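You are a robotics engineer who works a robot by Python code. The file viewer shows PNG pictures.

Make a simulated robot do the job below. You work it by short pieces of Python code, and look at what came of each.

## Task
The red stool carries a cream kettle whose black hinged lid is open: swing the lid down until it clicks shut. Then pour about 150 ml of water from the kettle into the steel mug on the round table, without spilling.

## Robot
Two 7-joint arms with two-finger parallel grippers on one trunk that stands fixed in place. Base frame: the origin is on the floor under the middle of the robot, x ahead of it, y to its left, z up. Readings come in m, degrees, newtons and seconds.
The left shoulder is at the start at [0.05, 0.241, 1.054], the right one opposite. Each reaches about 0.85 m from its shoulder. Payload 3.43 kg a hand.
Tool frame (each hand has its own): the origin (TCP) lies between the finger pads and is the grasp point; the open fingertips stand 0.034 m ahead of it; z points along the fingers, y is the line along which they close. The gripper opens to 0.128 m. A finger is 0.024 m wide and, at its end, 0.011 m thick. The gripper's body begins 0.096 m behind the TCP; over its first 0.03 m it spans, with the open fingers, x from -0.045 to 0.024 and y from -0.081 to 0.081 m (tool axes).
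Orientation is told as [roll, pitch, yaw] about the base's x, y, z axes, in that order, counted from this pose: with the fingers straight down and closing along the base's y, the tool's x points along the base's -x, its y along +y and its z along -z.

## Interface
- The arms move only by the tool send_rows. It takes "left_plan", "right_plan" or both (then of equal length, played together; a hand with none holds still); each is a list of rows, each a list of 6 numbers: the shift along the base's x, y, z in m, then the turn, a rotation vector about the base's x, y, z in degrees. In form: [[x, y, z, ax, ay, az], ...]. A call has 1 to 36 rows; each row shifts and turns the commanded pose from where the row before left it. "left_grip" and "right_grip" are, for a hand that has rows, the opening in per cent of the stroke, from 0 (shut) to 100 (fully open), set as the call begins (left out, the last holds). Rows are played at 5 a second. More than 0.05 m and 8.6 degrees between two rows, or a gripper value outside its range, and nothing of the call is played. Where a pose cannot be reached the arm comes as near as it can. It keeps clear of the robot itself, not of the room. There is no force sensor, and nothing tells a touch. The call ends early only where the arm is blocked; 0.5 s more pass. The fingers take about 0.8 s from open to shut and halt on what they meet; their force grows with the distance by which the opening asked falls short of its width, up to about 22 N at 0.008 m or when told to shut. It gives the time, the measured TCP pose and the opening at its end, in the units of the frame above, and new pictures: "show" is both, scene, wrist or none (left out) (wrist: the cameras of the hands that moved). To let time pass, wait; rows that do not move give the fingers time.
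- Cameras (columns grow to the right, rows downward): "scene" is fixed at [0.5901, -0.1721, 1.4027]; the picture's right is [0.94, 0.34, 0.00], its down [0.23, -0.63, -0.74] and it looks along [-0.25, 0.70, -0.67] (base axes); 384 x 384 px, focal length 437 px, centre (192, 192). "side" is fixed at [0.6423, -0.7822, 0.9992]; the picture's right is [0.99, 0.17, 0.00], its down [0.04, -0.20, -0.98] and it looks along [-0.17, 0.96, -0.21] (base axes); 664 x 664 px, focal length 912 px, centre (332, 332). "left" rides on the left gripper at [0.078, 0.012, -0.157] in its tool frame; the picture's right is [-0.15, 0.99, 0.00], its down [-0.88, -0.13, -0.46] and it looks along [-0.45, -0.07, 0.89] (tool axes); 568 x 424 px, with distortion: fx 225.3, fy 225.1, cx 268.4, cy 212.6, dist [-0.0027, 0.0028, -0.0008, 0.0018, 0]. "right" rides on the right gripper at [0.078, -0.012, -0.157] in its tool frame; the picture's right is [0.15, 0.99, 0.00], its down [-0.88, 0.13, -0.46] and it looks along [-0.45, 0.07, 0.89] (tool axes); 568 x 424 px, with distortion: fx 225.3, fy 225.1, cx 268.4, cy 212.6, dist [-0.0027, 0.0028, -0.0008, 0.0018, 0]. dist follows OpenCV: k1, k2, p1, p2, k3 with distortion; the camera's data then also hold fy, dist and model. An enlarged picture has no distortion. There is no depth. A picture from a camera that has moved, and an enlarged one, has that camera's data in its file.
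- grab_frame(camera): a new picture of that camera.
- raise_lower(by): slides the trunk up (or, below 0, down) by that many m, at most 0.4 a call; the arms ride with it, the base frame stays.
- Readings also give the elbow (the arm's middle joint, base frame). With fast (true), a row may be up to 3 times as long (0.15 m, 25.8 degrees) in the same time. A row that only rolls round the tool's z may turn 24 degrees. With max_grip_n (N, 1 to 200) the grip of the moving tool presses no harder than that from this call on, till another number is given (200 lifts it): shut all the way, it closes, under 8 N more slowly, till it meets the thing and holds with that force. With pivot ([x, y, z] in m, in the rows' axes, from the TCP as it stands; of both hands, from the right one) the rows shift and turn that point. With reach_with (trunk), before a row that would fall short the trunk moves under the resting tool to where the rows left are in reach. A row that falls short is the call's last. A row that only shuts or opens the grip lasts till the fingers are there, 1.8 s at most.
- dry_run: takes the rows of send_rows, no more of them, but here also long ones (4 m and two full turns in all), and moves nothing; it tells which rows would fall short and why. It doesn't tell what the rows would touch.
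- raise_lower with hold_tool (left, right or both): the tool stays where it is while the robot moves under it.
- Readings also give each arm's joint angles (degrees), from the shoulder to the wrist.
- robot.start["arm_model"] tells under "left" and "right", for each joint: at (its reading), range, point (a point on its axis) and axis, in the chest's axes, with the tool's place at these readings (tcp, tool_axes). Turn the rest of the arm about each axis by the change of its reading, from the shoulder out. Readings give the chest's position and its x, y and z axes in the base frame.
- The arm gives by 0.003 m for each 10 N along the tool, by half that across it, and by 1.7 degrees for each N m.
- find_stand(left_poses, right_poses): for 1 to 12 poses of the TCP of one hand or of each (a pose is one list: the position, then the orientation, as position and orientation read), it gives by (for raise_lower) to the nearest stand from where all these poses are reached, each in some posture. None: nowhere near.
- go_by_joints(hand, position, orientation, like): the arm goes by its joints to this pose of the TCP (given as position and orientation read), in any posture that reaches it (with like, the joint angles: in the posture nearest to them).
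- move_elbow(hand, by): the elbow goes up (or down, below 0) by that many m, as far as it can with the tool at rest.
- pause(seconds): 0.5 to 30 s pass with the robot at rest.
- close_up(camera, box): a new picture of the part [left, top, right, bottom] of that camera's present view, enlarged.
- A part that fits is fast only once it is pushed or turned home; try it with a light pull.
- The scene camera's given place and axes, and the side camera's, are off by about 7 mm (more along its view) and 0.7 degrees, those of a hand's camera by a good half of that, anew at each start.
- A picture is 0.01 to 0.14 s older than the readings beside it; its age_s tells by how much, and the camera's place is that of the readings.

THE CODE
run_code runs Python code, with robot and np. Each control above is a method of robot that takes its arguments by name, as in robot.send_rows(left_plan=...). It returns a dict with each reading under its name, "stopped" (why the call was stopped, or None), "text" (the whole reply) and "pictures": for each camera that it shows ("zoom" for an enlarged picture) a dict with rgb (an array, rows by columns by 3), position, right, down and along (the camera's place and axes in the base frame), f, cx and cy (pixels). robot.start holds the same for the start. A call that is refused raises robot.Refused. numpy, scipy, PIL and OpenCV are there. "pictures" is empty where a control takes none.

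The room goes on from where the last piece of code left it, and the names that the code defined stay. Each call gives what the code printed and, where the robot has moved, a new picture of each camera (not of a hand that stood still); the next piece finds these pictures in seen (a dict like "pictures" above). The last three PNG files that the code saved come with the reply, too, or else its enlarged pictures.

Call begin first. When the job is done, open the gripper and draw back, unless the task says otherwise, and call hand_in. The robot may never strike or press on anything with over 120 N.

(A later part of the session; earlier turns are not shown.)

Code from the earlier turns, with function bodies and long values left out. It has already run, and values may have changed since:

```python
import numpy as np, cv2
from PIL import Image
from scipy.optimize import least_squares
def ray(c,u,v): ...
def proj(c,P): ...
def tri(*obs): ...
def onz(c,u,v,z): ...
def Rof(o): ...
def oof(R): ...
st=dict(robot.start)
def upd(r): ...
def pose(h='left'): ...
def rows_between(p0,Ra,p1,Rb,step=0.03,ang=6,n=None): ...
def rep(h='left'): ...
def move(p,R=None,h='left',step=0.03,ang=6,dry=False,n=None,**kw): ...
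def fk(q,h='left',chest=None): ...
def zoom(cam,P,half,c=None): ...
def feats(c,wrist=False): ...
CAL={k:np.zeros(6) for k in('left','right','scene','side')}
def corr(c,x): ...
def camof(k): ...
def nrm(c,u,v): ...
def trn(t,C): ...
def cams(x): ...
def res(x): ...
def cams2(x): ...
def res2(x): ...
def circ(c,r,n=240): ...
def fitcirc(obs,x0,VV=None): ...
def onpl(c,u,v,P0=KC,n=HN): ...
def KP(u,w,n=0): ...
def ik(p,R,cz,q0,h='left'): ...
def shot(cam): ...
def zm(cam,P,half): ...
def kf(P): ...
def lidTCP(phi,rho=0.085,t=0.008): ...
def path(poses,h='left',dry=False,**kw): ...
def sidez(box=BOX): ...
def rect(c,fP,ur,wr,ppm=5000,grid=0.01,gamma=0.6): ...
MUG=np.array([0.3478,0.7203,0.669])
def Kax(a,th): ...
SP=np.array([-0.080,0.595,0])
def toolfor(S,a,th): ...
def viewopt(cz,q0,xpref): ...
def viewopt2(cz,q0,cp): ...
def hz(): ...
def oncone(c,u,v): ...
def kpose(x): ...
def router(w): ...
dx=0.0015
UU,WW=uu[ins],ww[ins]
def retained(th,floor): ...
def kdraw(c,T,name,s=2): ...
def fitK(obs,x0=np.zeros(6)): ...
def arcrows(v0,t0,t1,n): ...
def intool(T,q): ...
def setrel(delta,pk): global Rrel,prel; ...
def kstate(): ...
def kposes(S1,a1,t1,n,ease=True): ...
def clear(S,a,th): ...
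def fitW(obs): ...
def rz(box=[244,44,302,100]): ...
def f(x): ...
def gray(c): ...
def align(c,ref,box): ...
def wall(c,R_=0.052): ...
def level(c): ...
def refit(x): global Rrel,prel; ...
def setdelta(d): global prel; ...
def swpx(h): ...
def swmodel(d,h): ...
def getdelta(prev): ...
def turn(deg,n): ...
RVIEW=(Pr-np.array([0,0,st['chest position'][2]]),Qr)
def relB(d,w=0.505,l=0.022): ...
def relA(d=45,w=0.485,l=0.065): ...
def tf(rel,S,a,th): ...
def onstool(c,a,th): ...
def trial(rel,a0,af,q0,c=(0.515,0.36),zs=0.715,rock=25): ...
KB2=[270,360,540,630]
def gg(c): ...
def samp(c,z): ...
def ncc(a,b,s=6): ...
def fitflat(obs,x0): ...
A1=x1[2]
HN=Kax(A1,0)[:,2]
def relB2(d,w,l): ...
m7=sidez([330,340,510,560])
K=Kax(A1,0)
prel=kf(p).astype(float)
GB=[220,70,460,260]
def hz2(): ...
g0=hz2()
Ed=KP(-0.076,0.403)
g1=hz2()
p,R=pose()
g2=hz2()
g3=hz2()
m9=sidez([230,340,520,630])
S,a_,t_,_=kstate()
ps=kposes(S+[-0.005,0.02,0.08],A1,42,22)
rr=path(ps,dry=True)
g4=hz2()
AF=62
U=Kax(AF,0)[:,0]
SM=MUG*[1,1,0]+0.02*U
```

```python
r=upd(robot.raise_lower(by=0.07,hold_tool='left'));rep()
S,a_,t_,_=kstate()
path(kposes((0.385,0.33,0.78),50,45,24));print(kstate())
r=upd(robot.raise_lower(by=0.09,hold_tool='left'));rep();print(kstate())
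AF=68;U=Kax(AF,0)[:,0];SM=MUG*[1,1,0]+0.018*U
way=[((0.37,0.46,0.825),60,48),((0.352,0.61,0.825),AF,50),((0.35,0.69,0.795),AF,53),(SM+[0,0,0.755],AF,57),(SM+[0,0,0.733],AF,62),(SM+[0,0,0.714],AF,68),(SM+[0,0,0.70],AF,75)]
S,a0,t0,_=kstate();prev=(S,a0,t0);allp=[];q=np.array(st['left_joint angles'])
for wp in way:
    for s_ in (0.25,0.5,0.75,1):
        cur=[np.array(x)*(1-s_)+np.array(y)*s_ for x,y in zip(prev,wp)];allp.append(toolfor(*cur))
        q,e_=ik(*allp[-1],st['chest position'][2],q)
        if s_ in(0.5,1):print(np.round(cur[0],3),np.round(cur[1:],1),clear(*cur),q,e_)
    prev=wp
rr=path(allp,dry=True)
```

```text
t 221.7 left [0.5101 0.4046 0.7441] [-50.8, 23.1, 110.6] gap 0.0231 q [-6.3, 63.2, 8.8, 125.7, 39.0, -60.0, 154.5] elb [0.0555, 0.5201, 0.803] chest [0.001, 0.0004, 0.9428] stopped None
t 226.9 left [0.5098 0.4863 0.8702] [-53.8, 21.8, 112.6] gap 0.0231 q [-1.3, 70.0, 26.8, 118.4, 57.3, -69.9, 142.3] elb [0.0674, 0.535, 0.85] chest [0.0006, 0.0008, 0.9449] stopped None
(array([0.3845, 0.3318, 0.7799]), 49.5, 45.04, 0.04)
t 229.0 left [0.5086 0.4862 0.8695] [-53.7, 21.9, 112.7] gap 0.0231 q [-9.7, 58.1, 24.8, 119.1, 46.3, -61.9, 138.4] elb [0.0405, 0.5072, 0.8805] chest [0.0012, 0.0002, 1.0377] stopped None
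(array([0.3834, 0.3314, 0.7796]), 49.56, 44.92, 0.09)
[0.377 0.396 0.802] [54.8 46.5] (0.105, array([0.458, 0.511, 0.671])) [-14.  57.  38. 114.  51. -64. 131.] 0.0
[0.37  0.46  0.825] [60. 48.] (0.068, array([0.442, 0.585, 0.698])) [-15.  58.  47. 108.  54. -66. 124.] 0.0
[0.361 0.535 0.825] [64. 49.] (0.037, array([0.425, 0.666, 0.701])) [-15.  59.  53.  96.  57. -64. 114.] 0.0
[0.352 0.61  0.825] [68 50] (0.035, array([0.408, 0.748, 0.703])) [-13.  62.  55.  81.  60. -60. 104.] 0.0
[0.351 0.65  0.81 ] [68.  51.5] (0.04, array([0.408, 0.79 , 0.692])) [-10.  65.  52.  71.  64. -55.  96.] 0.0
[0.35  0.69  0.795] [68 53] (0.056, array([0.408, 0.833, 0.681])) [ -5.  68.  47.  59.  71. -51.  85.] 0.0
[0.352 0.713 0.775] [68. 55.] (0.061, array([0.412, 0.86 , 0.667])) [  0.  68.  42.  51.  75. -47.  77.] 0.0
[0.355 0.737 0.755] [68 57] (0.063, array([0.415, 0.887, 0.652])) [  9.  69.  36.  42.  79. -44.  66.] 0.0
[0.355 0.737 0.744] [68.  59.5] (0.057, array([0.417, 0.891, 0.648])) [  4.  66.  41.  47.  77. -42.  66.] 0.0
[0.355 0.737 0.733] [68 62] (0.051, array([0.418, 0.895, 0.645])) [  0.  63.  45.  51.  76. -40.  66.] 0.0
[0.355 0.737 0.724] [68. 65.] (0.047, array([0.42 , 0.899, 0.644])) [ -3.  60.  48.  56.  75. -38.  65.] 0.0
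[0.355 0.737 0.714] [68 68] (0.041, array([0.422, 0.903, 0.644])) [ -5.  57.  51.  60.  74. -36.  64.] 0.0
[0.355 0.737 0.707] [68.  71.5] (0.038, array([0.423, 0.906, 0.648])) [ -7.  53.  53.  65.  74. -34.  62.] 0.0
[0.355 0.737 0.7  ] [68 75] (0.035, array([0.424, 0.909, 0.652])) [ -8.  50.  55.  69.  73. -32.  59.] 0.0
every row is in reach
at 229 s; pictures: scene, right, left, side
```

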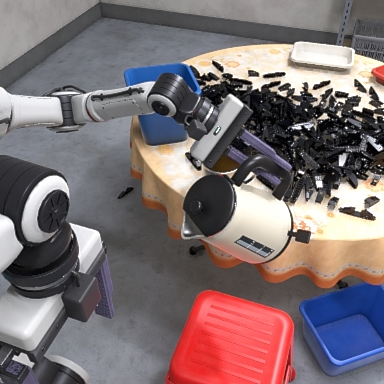

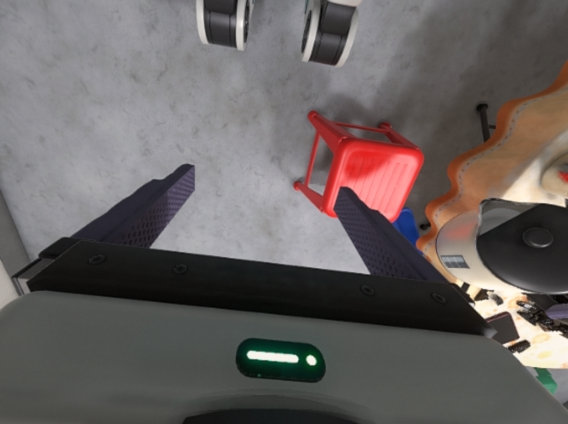

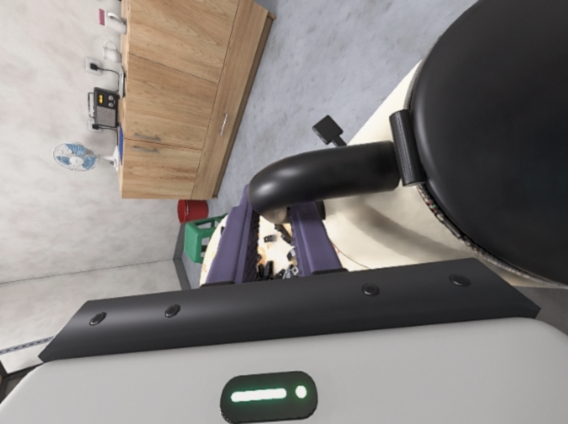

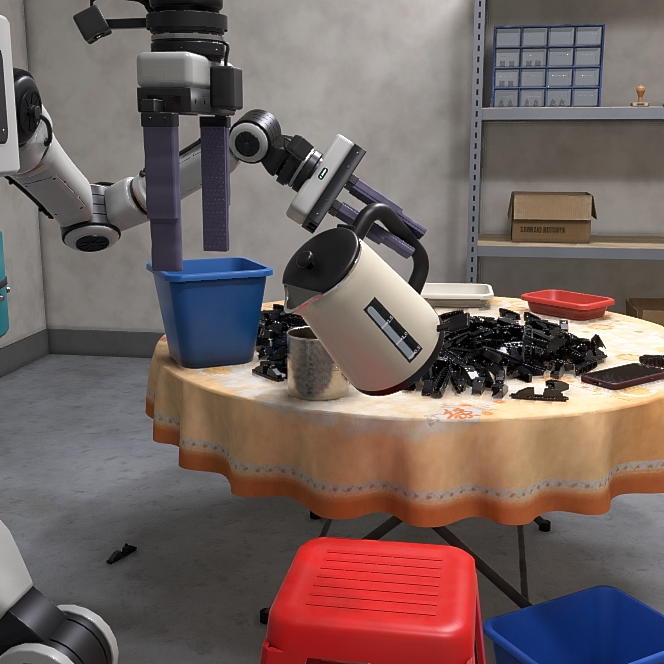

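```python
path(kposes(*way[0],22));print(kstate())
path(kposes(*way[1],22));print(kstate())
path(kposes((0.352,0.715,0.79),AF,52,20));print(kstate())
Pr2=RVIEW[0]+np.array([0,0,st['chest position'][2]])
rr=move(Pr2,RVIEW[1],h='right',dry=True)
if 'every row' in rr['text']:
    r=move(Pr2,RVIEW[1],h='right',step=0.02,ang=5);rep()
MB=[250,190,470,410]
m10=sidez(MB);n10=zm('scene',MUG+[0.02,0.03,0.07],52);w2=zm('right',MUG+[0,0.02,0.05],50);g5=hz2()
Image.fromarray(w2['rgb']).save('w.png');Image.fromarray(m10['rgb']).save('k.png');Image.fromarray(cv2.resize(n10['rgb'],None,fx=2,fy=2,interpolation=cv2.INTER_CUBIC)).save('k2.png')
print(proj(m10,kstate()[0]),2*proj(n10,kstate()[0]))
```

```text
t 234.1 left [0.4654 0.6313 0.9254] [-56.5, 20.2, 122.2] gap 0.0231 q [-15.1, 58.3, 47.1, 107.9, 53.4, -66.2, 124.7] elb [0.0228, 0.5156, 0.8898] chest [0.001, 0.0004, 1.0374] stopped None
(array([0.3727, 0.461 , 0.8249]), 60.07, 48.02, -0.22)
t 238.7 left [0.4162 0.7885 0.9319] [-58.4, 19.8, 129.4] gap 0.0231 q [-14.3, 62.2, 56.4, 82.1, 60.5, -60.6, 104.7] elb [0.0301, 0.5239, 0.9054] chest [0.0007, 0.0021, 1.0351] stopped None
(array([0.3496, 0.6097, 0.8255]), 67.92, 49.78, 0.27)
t 243.8 left [0.4176 0.889  0.9051] [-60.4, 18.6, 129.1] gap 0.0231 q [3.1, 74.0, 35.0, 46.2, 80.7, -47.9, 78.1] elb [0.0685, 0.5438, 0.9555] chest [0.0009, 0.0023, 1.0325] stopped None
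(array([0.3535, 0.7139, 0.7913]), 68.27, 52.01, 0.13)
every row is in reach
t 248.7 right [0.3444 0.2869 1.0303] [-0.2, 35.7, -92.2] gap 0.128 q [123.8, -13.4, -90.4, 70.9, -54.1, 56.9, -3.4] elb [0.297, -0.1507, 1.1953] chest [0.0009, 0.0023, 1.0326] stopped None
t 248.7 left [0.4177 0.889  0.9052] [-60.4, 18.6, 129.1] gap 0.0231 q [3.1, 74.0, 35.0, 46.2, 80.7, -47.9, 78.2] elb [0.0666, 0.5446, 0.9598] chest [0.0009, 0.0023, 1.0326] stopped None
[[213.33018054 220.24573559]] [[339.22007117 273.71792613]]
at 249 s; pictures: scene, right, left, side, w.png, k.png, k2.png
```

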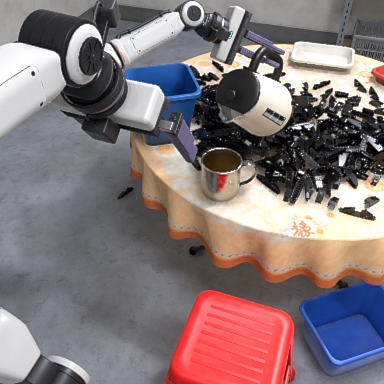

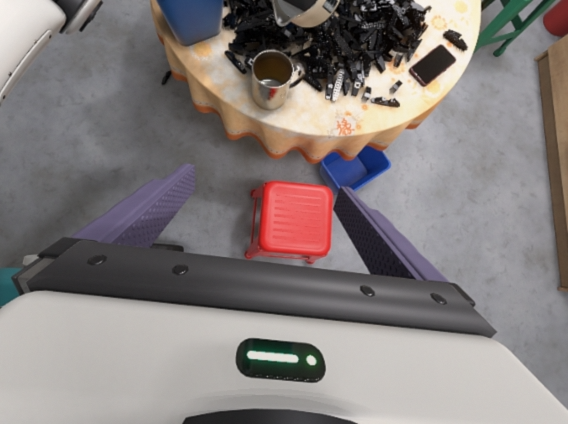

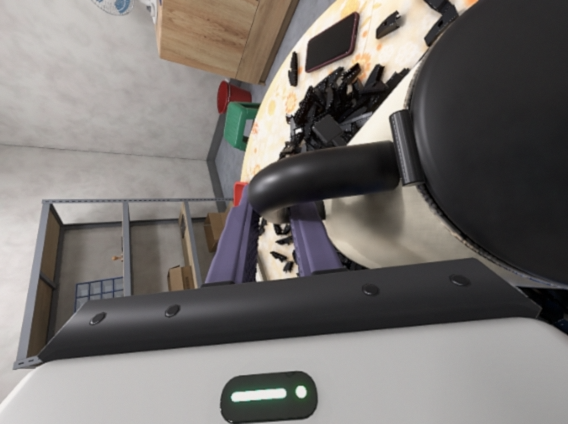

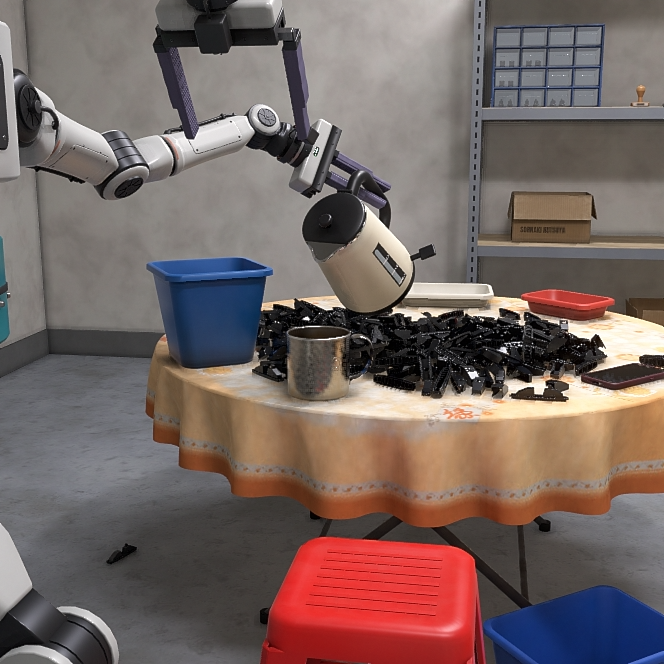

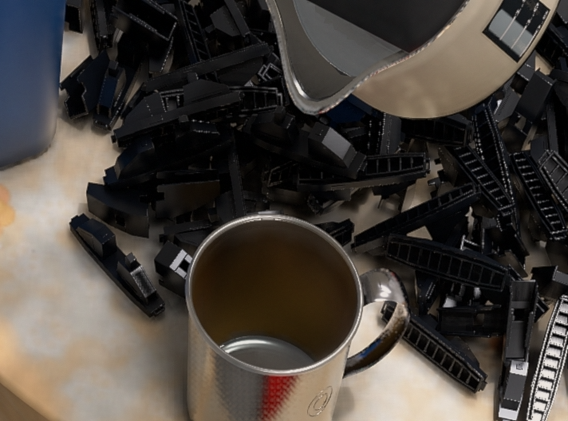

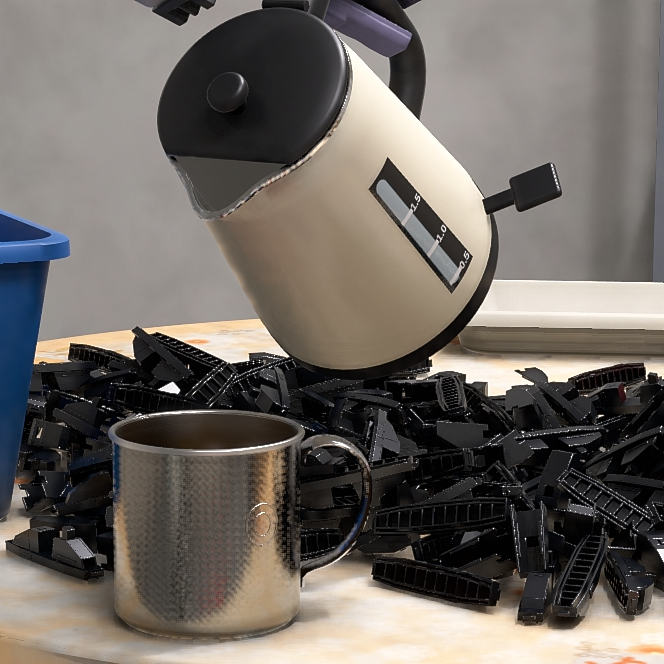

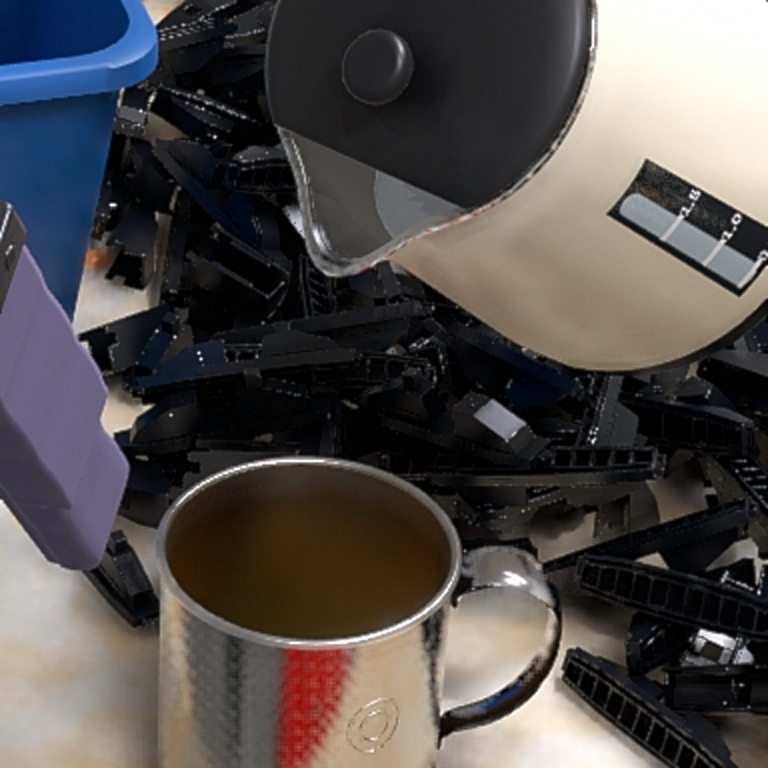

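```python
Fm={'spout':(206,219),'g_tl':(369,190),'g_tr':(388,158),'g_bl':(451,294),'g_br':(473,257),'knob':(224,92),'sw':(535,186)}
Gm={'spout':(167,138),'g_tl':(303.5,106.5),'g_tr':(323,79),'g_bl':(370,148),'knob':(187,33)}
xf=fitW([(m10,Fm),(n10,Gm)])
refit(xf*np.array([1,1,1,0,1,0]))
RBOX=[242,42,302,100]
w0=rz(RBOX)
im=cv2.resize(np.ascontiguousarray(w0['rgb']),None,fx=2,fy=2,interpolation=cv2.INTER_CUBIC);Image.fromarray((255*(im/255.)**0.65).astype(np.uint8)).save('w.png')
path(kposes(SM+[0,0,0.755],AF,57,18));print(kstate())
SB=[192,105,262,195]
def scz(box=SB): return corr(robot.close_up(camera='scene',box=box)['pictures']['zoom'],CAL['scene'])
n11=scz();m11=sidez([255,250,405,400])
Image.fromarray(m11['rgb']).save('k.png');Image.fromarray(cv2.resize(n11['rgb'],None,fx=2,fy=2,interpolation=cv2.INTER_CUBIC)).save('k2.png')
print(proj(m11,kstate()[0]),2*proj(n11,kstate()[0]))
```

```text
dS [-0.0041 -0.0005 -0.0014] dyaw,dtilt,droll [0.43 0.22 0.99] rms 0.93 S [0.3495 0.7134 0.79  ] tilt 52.23
refit (array([0.3495, 0.7134, 0.79  ]), 68.27, 52.23, 0.0)
t 252.5 left [0.4198 0.9012 0.8842] [-64.7, 15.9, 127.7] gap 0.0231 q [6.8, 70.9, 33.1, 43.0, 82.6, -42.5, 68.8] elb [0.0752, 0.5381, 0.9441] chest [0.001, 0.0024, 1.0326] stopped None
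(array([0.3545, 0.7358, 0.7533]), 68.16, 57.14, -0.3)
[[304.27333475 147.7167328 ]] [[392.57298799 222.89706714]]
at 253 s; pictures: scene, left, side, w.png, k.png, k2.png
```

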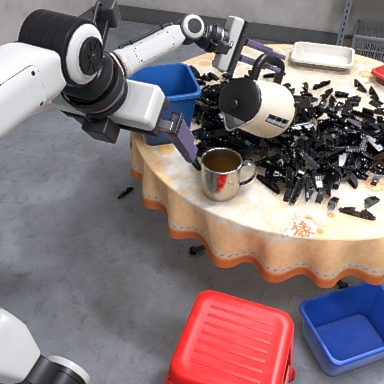

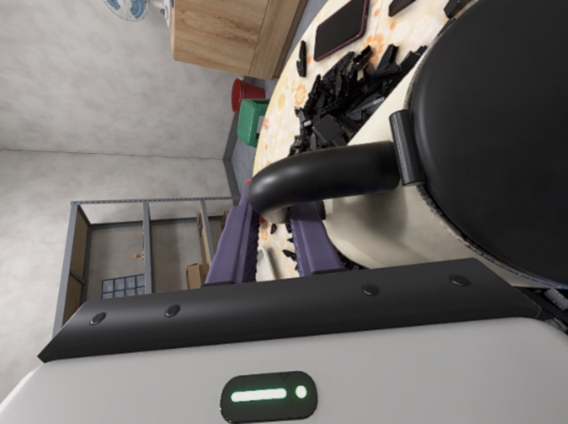

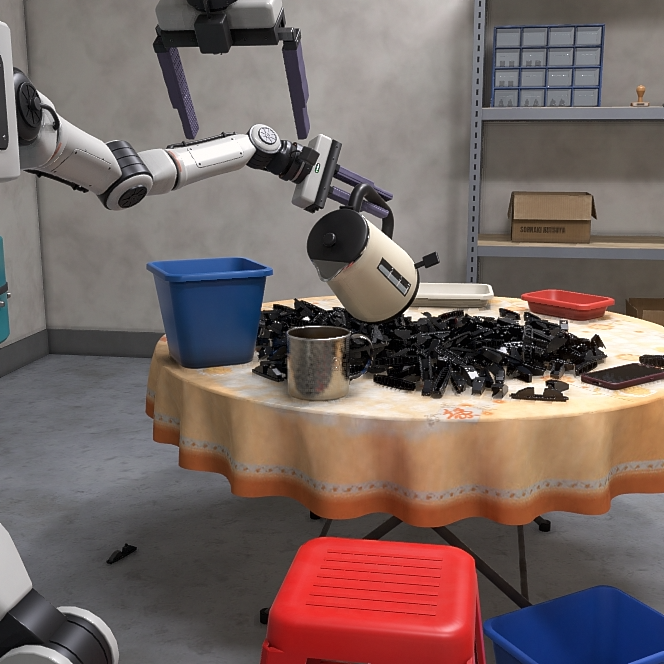

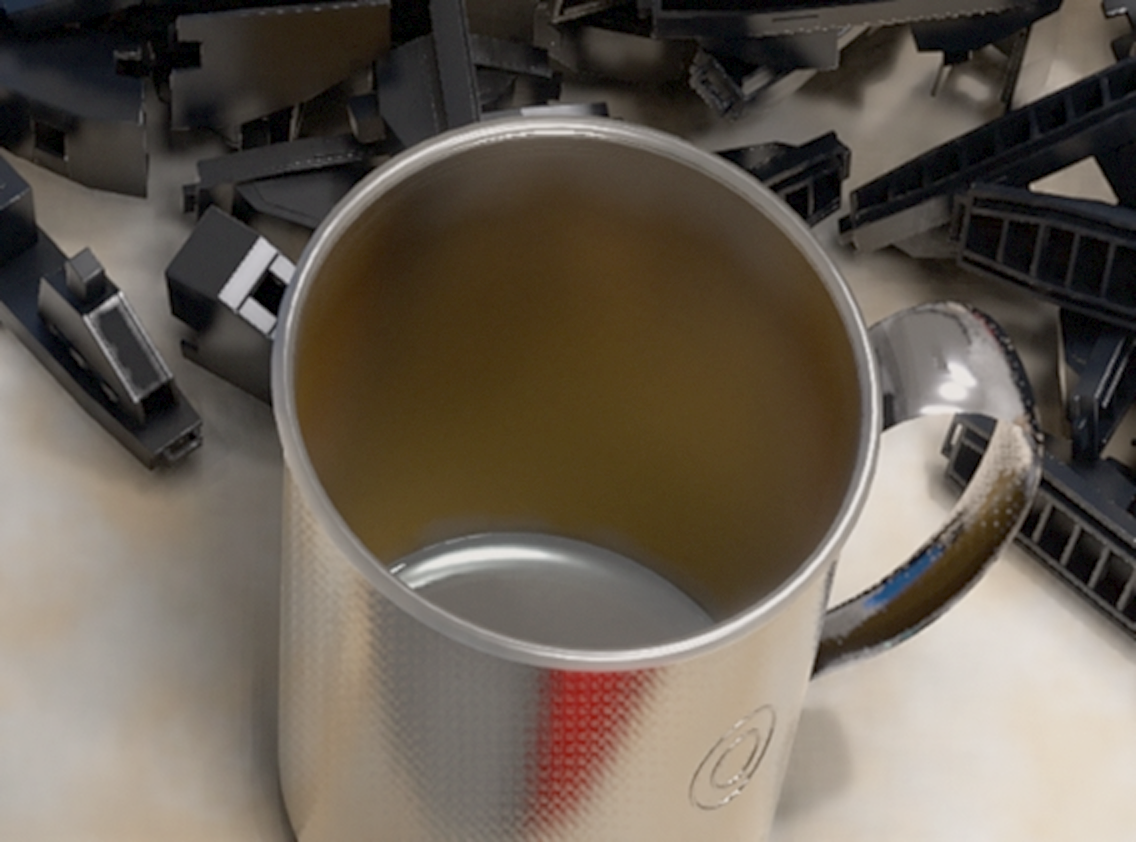

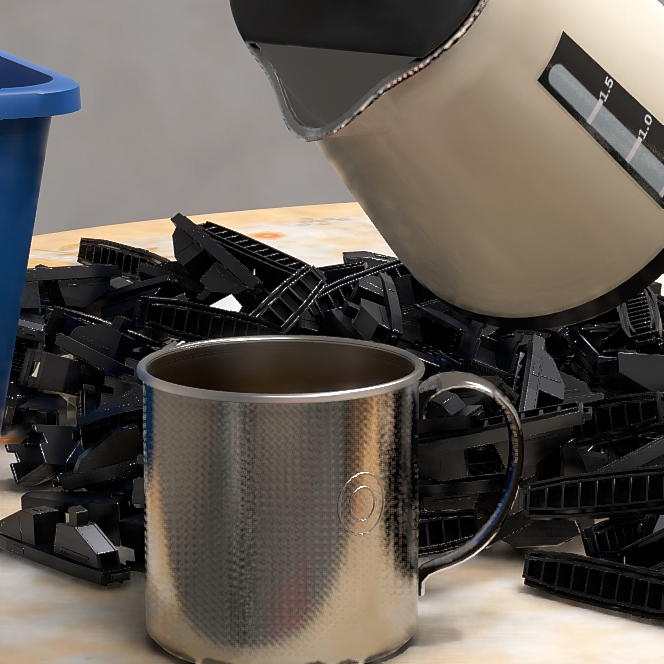

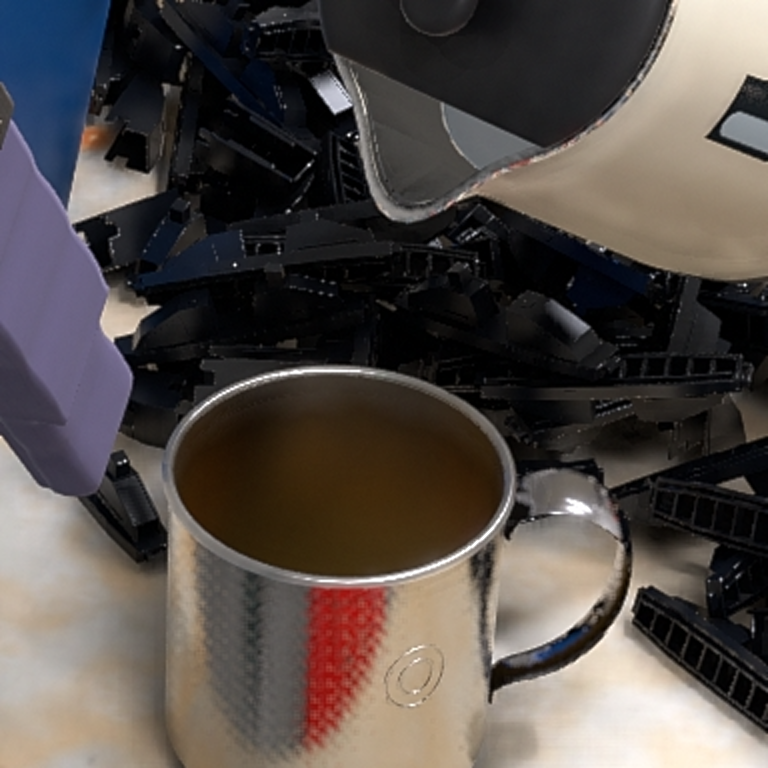

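```python
rimpts=np.array([(272,370),(560,116),(882,405),(590,670)])/2
def f(x):
    c=corr(w0,np.r_[x[:2],0,0,0,x[2]]);uv=proj(c,circ(MUG-[0,0,0.001],0.0562,3000))
    return np.array([np.min(np.linalg.norm(uv-p,axis=1)) for p in rimpts[:4]]+[x[2]/0.01])
s=least_squares(f,[-0.01,-0.002,0],x_scale=0.001);print(s.x,s.fun.round(1))
W0=corr(w0,np.r_[s.x[:2],0,0,0,s.x[2]])
def wall(c,R_=0.052):
    v=MUG-c['position'];a0=np.arctan2(v[1],v[0])
    im=rect(c,lambda U,W:np.c_[MUG[0]+R_*np.cos(a0-U/R_),MUG[1]+R_*np.sin(a0-U/R_),W],(-0.05,0.05),(0.555,0.60),8000,grid=0,gamma=0.55)
    for z in np.arange(0.56,0.6,0.005):
        y=int(round((0.60-z)*8000));cv2.line(im,(40,y),(60,y),(0,255,0),1);cv2.line(im,(780,y),(800,y),(0,255,0),1);cv2.putText(im,f'{z*1000:.0f}',(2,y+4),0,0.45,(255,255,0),1)
    return im
def level(c):
    d,sh=align(c,W0,(30,100,170,260));return wall(d),d,sh
wl0=wall(W0)
w1=rz(RBOX);im,d,sh=level(w1);print(sh)
Image.fromarray(np.vstack([wl0,im])).save('w.png')
ws=zm('right',kstate()[0]+[0.005,0.02,0.0],28)
im=cv2.resize(np.ascontiguousarray(ws['rgb']),None,fx=1.5,fy=1.5,interpolation=cv2.INTER_CUBIC);Image.fromarray((255*(im/255.)**0.65).astype(np.uint8)).save('k.png')
```

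```text
[-0.01145283 -0.00167925 -0.00636798] [ 0.1  0.6  0.1  0.7 -0.6]
(-0.2, -0.44, 0.99)
at 253 s; pictures: w.png, k.png
```

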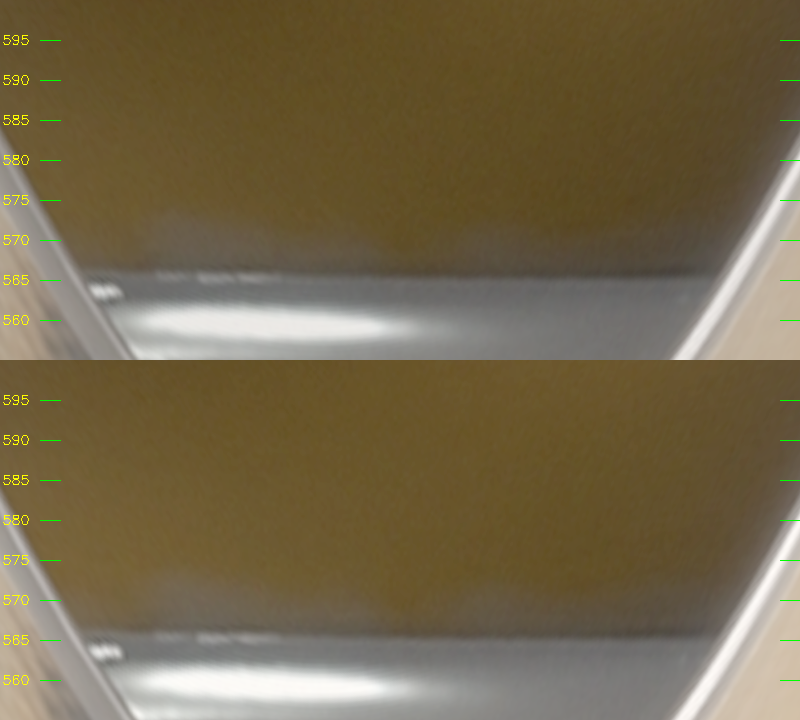

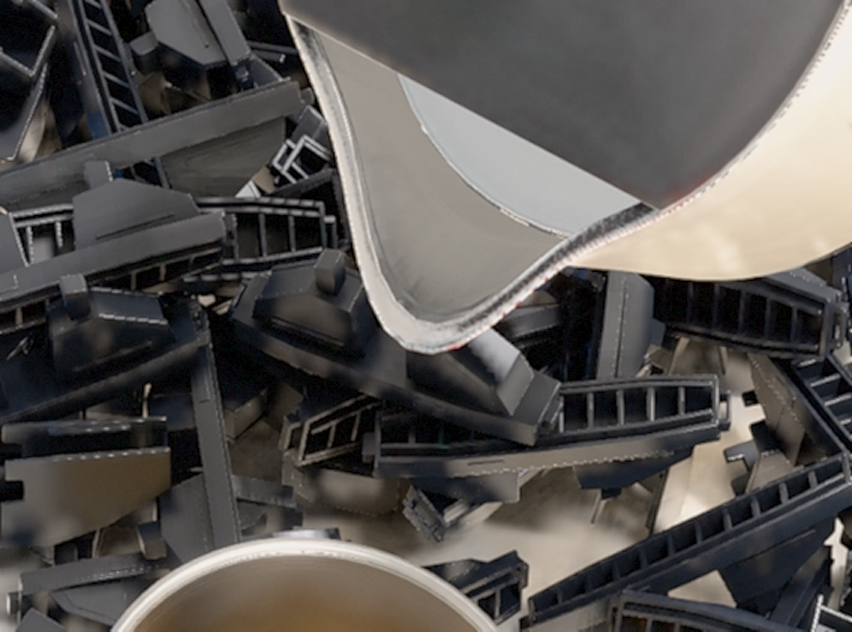

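```python
S,a_,t_,_=kstate();K=Kax(a_,t_)
def ov(c,s_,name):
    im=cv2.resize(np.ascontiguousarray(c['rgb']),None,fx=s_,fy=s_,interpolation=cv2.INTER_CUBIC);im=(255*(im/255.)**0.7).astype(np.uint8)
    t=np.linspace(-1.5,1.5,60)
    for w,col in((0.41,(255,0,0)),(0.425,(255,0,255)),(0.452,(255,160,0))):
        r_=router(w)-0.003
        for p in proj(c,S+(np.c_[-r_*np.cos(t),np.full(60,w),r_*np.sin(t)]-SP)@K.T):cv2.circle(im,tuple((s_*p).astype(int)),1,col,-1)
    th=np.radians(t_);hh=UU*np.sin(th)+WW*np.cos(th)
    for Vv,fl,col in((500,0.422,(0,255,0)),(720,0.41,(0,0,255))):
        h0=np.sort(hh[WW>fl])[int(Vv*1e-6/dx**3)];pts=[]
        for a in t:
            ws_=np.linspace(0.41,0.595,400);rs=router(ws_)-0.003;i=np.abs(-rs*np.cos(a)*np.sin(th)+ws_*np.cos(th)-h0).argmin();pts.append([-rs[i]*np.cos(a),ws_[i],rs[i]*np.sin(a)])
        for p in proj(c,S+(np.array(pts)-SP)@K.T):cv2.circle(im,tuple((s_*p).astype(int)),1,col,-1)
    cv2.circle(im,tuple((s_*proj(c,S)[0]).astype(int)),3,(255,255,0),-1)
    Image.fromarray(im).save(name)
XR=np.r_[s.x[:2],0,0,0,s.x[2]]
ov(corr(ws,XR),1.5,'k.png');ov(zm('scene',S+[0.005,0.02,0.0],32),2,'k2.png')
```

```text
at 253 s; pictures: k.png, k2.png
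```

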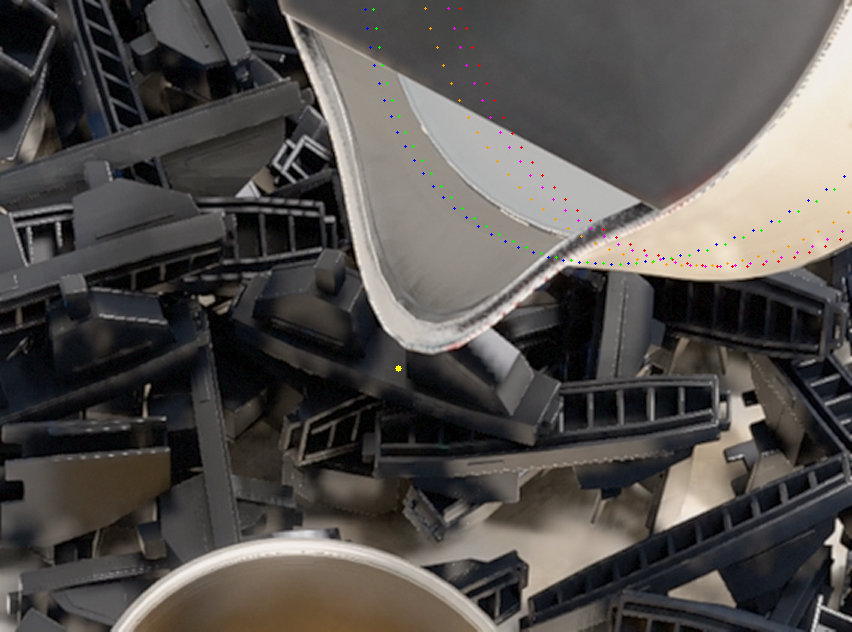

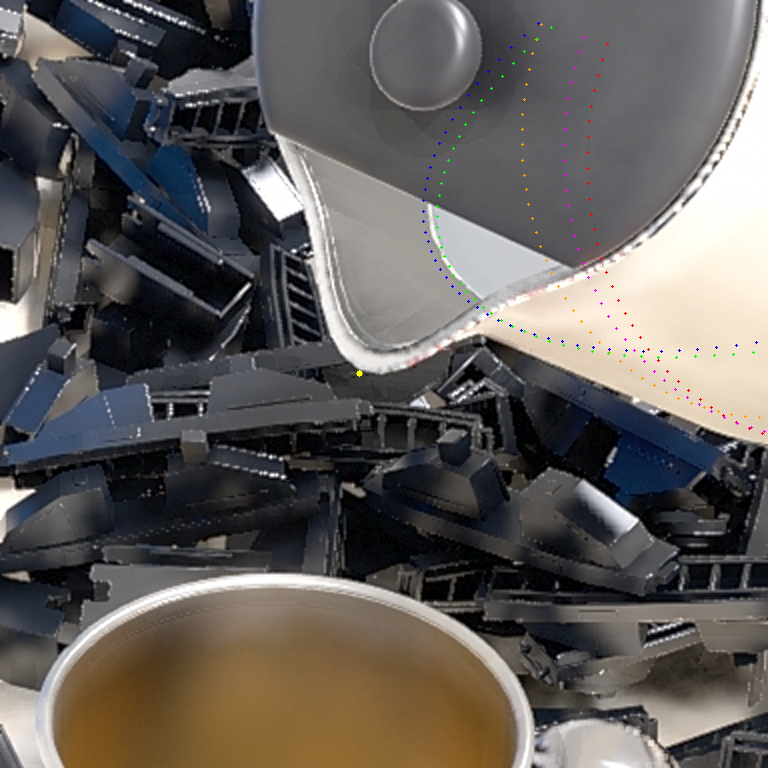

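```python
def pourpose(th): return SM+[0,0,0.645+0.192*np.cos(np.radians(th))-0.003*np.sin(np.radians(th))]
print([pourpose(t).round(3) for t in (62,66,70)])
path(kposes(pourpose(62),AF,62,16));print(kstate())
path(kposes(pourpose(64),AF,64,10));print(kstate())
def look(tag=''):
    m=sidez([280,265,380,365]);n=scz([195,115,255,185]);w=rz(RBOX)
    im,d,sh=level(w);print('shift',sh,'t',st['time'])
    Image.fromarray(im).save('w.png')
    Image.fromarray(np.hstack([m['rgb'],cv2.resize(n['rgb'],(664,664),interpolation=cv2.INTER_CUBIC)])).save('k.png')
    Image.fromarray(cv2.resize((255*(w['rgb']/255.)**0.7).astype(np.uint8),None,fx=1.5,fy=1.5,interpolation=cv2.INTER_CUBIC)).save('k2.png')
    return m,n,d
L=look();print(proj(L[0],kstate()[0]))
```

```text
[array([0.355, 0.737, 0.732]), array([0.355, 0.737, 0.72 ]), array([0.355, 0.737, 0.708])]
t 256.3 left [0.4134 0.8926 0.878 ] [-69.3, 13.8, 126.2] gap 0.0231 q [-1.8, 65.3, 43.4, 51.4, 79.7, -39.1, 67.4] elb [0.063, 0.5304, 0.9125] chest [0.001, 0.0024, 1.0326] stopped None
(array([0.3528, 0.7381, 0.7325]), 67.84, 62.03, 0.2)
t 259.2 left [0.4146 0.887  0.8781] [-70.8, 12.5, 125.9] gap 0.0231 q [-3.8, 63.4, 45.3, 54.5, 78.2, -37.7, 67.7] elb [0.0588, 0.5254, 0.9031] chest [0.001, 0.0024, 1.0326] stopped None
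(array([0.3551, 0.7374, 0.7271]), 67.88, 63.95, -0.14)
shift (-0.08, -0.34, 0.99) t 259.2
[[294.24062556 221.06197095]]
at 260 s; pictures: scene, left, side, w.png, k.png, k2.png
```

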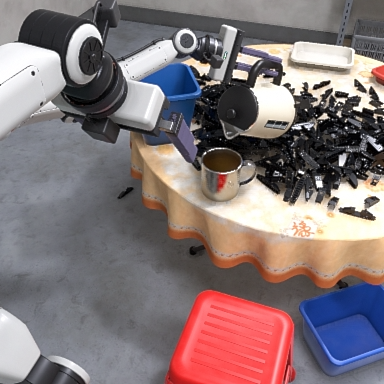

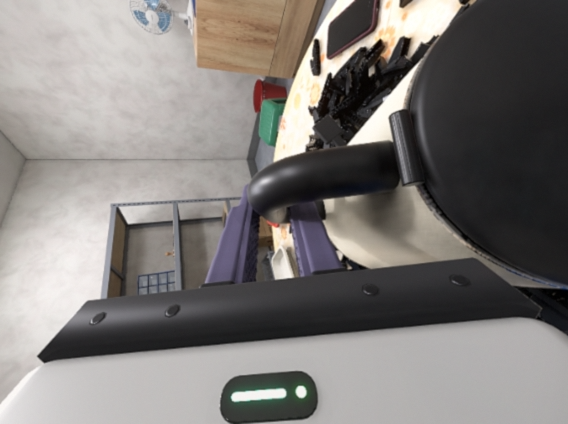

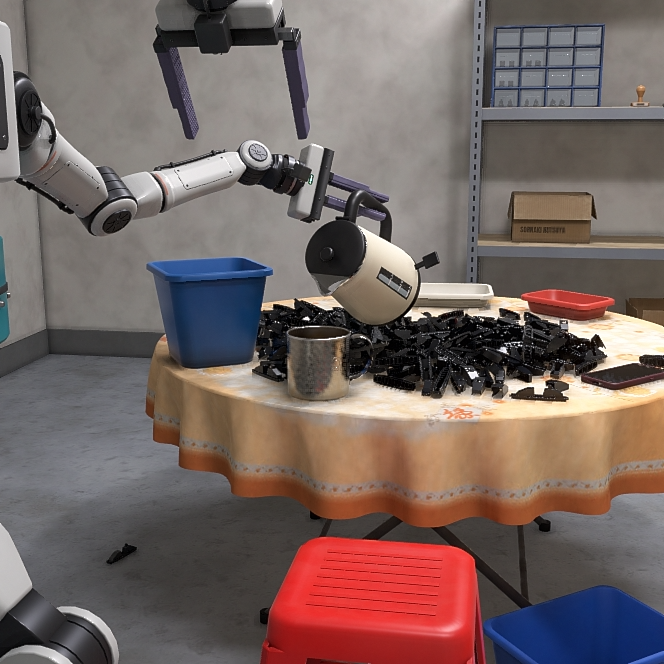

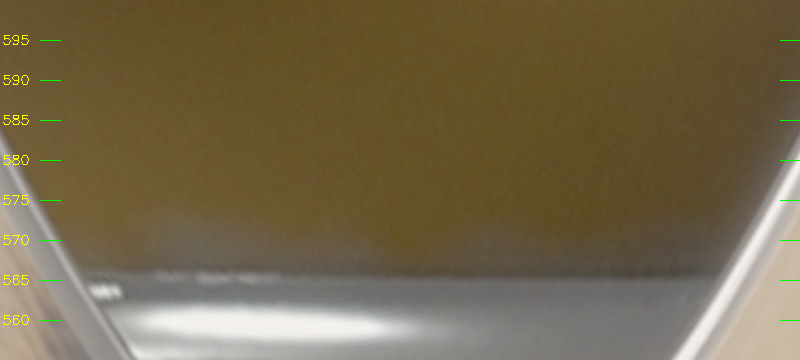

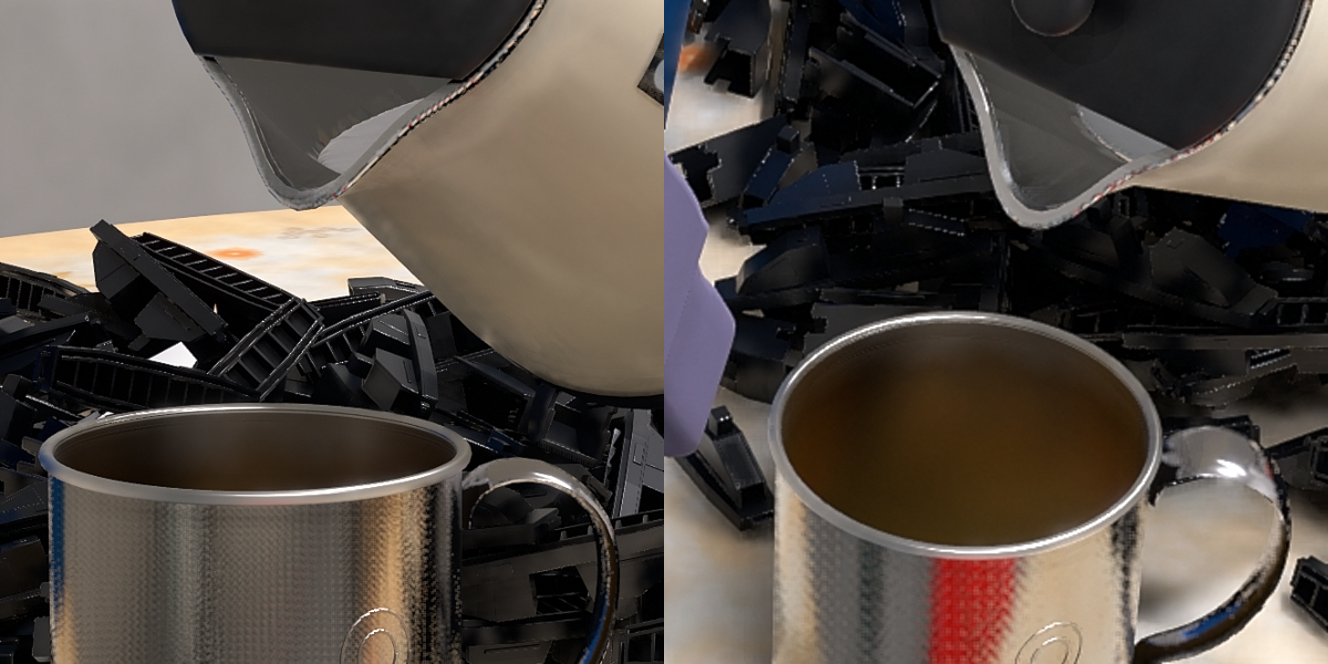

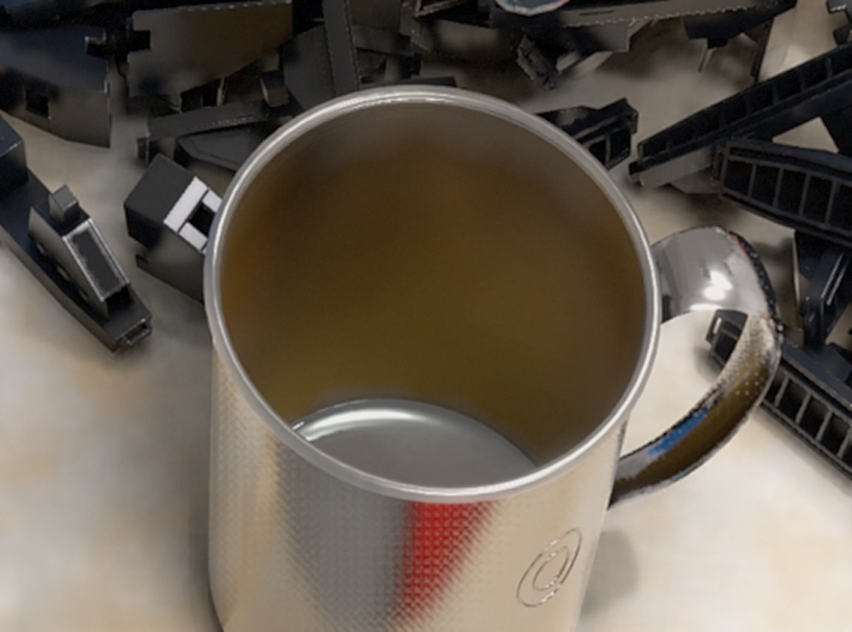

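```python
Pl,e_=tri((L[0],303,208),(L[1],371*384/664,228*384/664));print('lip',Pl,e_,'rel mug',(Pl-MUG).round(4))
SM=MUG*[1,1,0]+0.013*U+np.array([-0.001,0,0])
def tilt(th,n=8):
    path(kposes(pourpose(th),AF,th,n));print(kstate())
tilt(66)
L=look()
```

```text
lip [0.3588 0.7333 0.7313] [0.0006, 0.0006] rel mug [0.011  0.013  0.0623]
t 261.7 left [0.4095 0.8764 0.8755] [-72.9, 11.3, 125.5] gap 0.0231 q [-8.0, 59.7, 49.4, 60.7, 75.3, -36.3, 69.1] elb [0.0428, 0.5176, 0.8868] chest [0.0009, 0.0024, 1.0325] stopped None
(array([0.3527, 0.7326, 0.7179]), 67.92, 66.33, -0.06)
shift (-0.04, -0.3, 0.99) t 261.7
at 263 s; pictures: scene, left, side, w.png, k.png, k2.png
```

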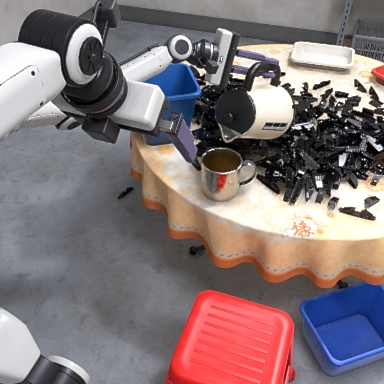

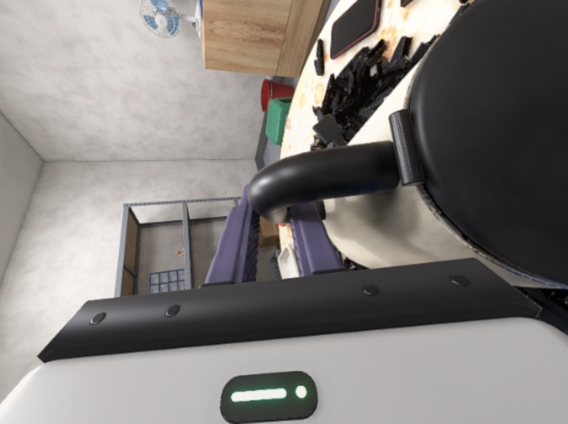

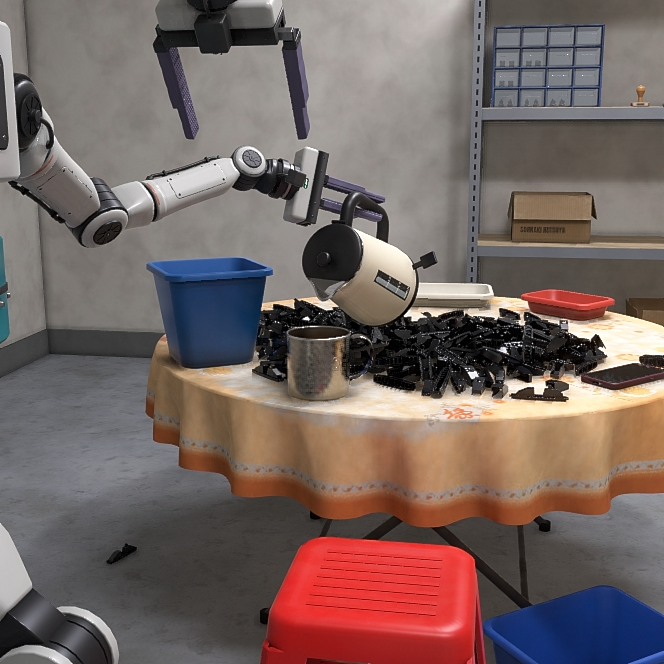

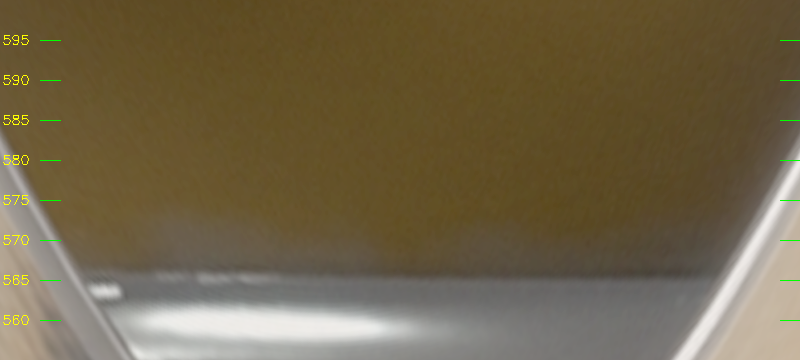

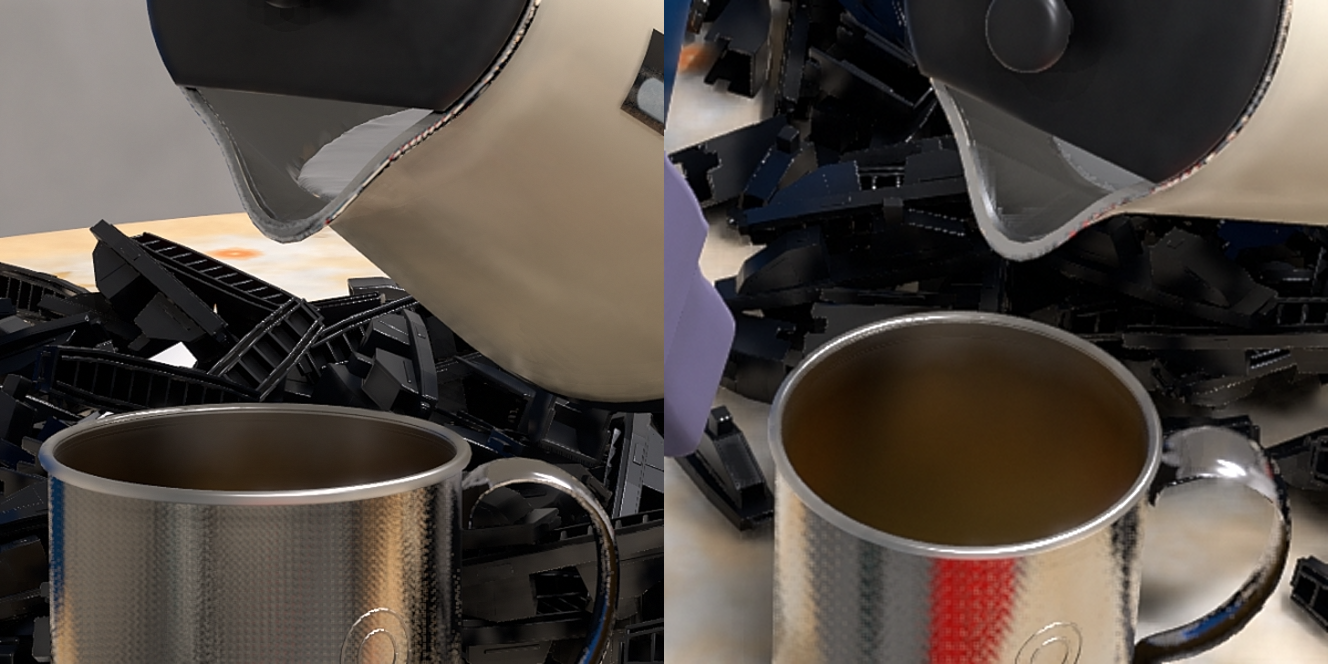

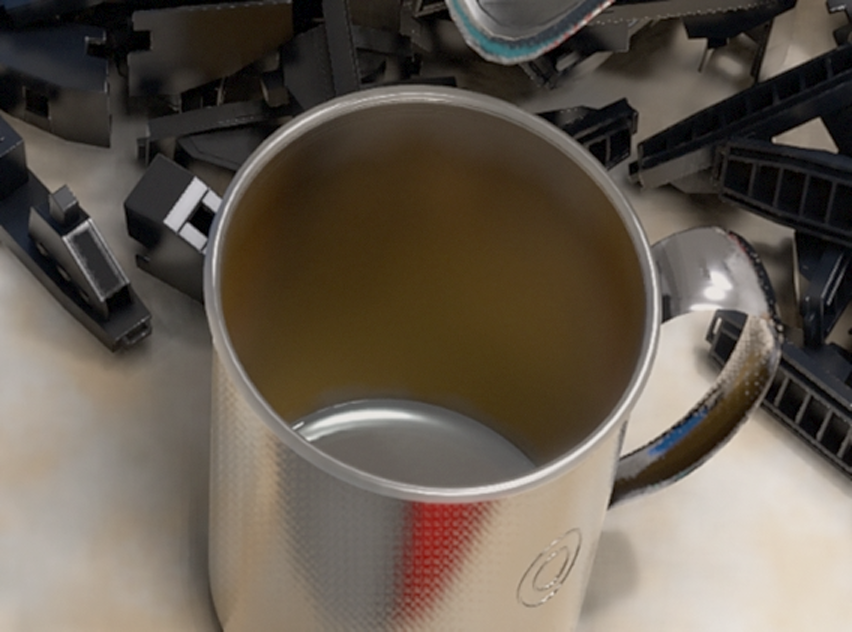

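```python
tilt(68)
L=look()
```

```text
t 264.3 left [0.4055 0.8725 0.8785] [-74.2, 10.8, 125.5] gap 0.0231 q [-9.2, 58.1, 51.1, 62.9, 74.5, -35.4, 68.8] elb [0.038, 0.5136, 0.8815] chest [0.0009, 0.0023, 1.0326] stopped None
(array([0.3514, 0.7316, 0.7173]), 68.17, 67.68, 0.21)
shift (-0.2, -0.29, 0.98) t 264.3
at 265 s; pictures: scene, left, side, w.png, k.png, k2.png
```

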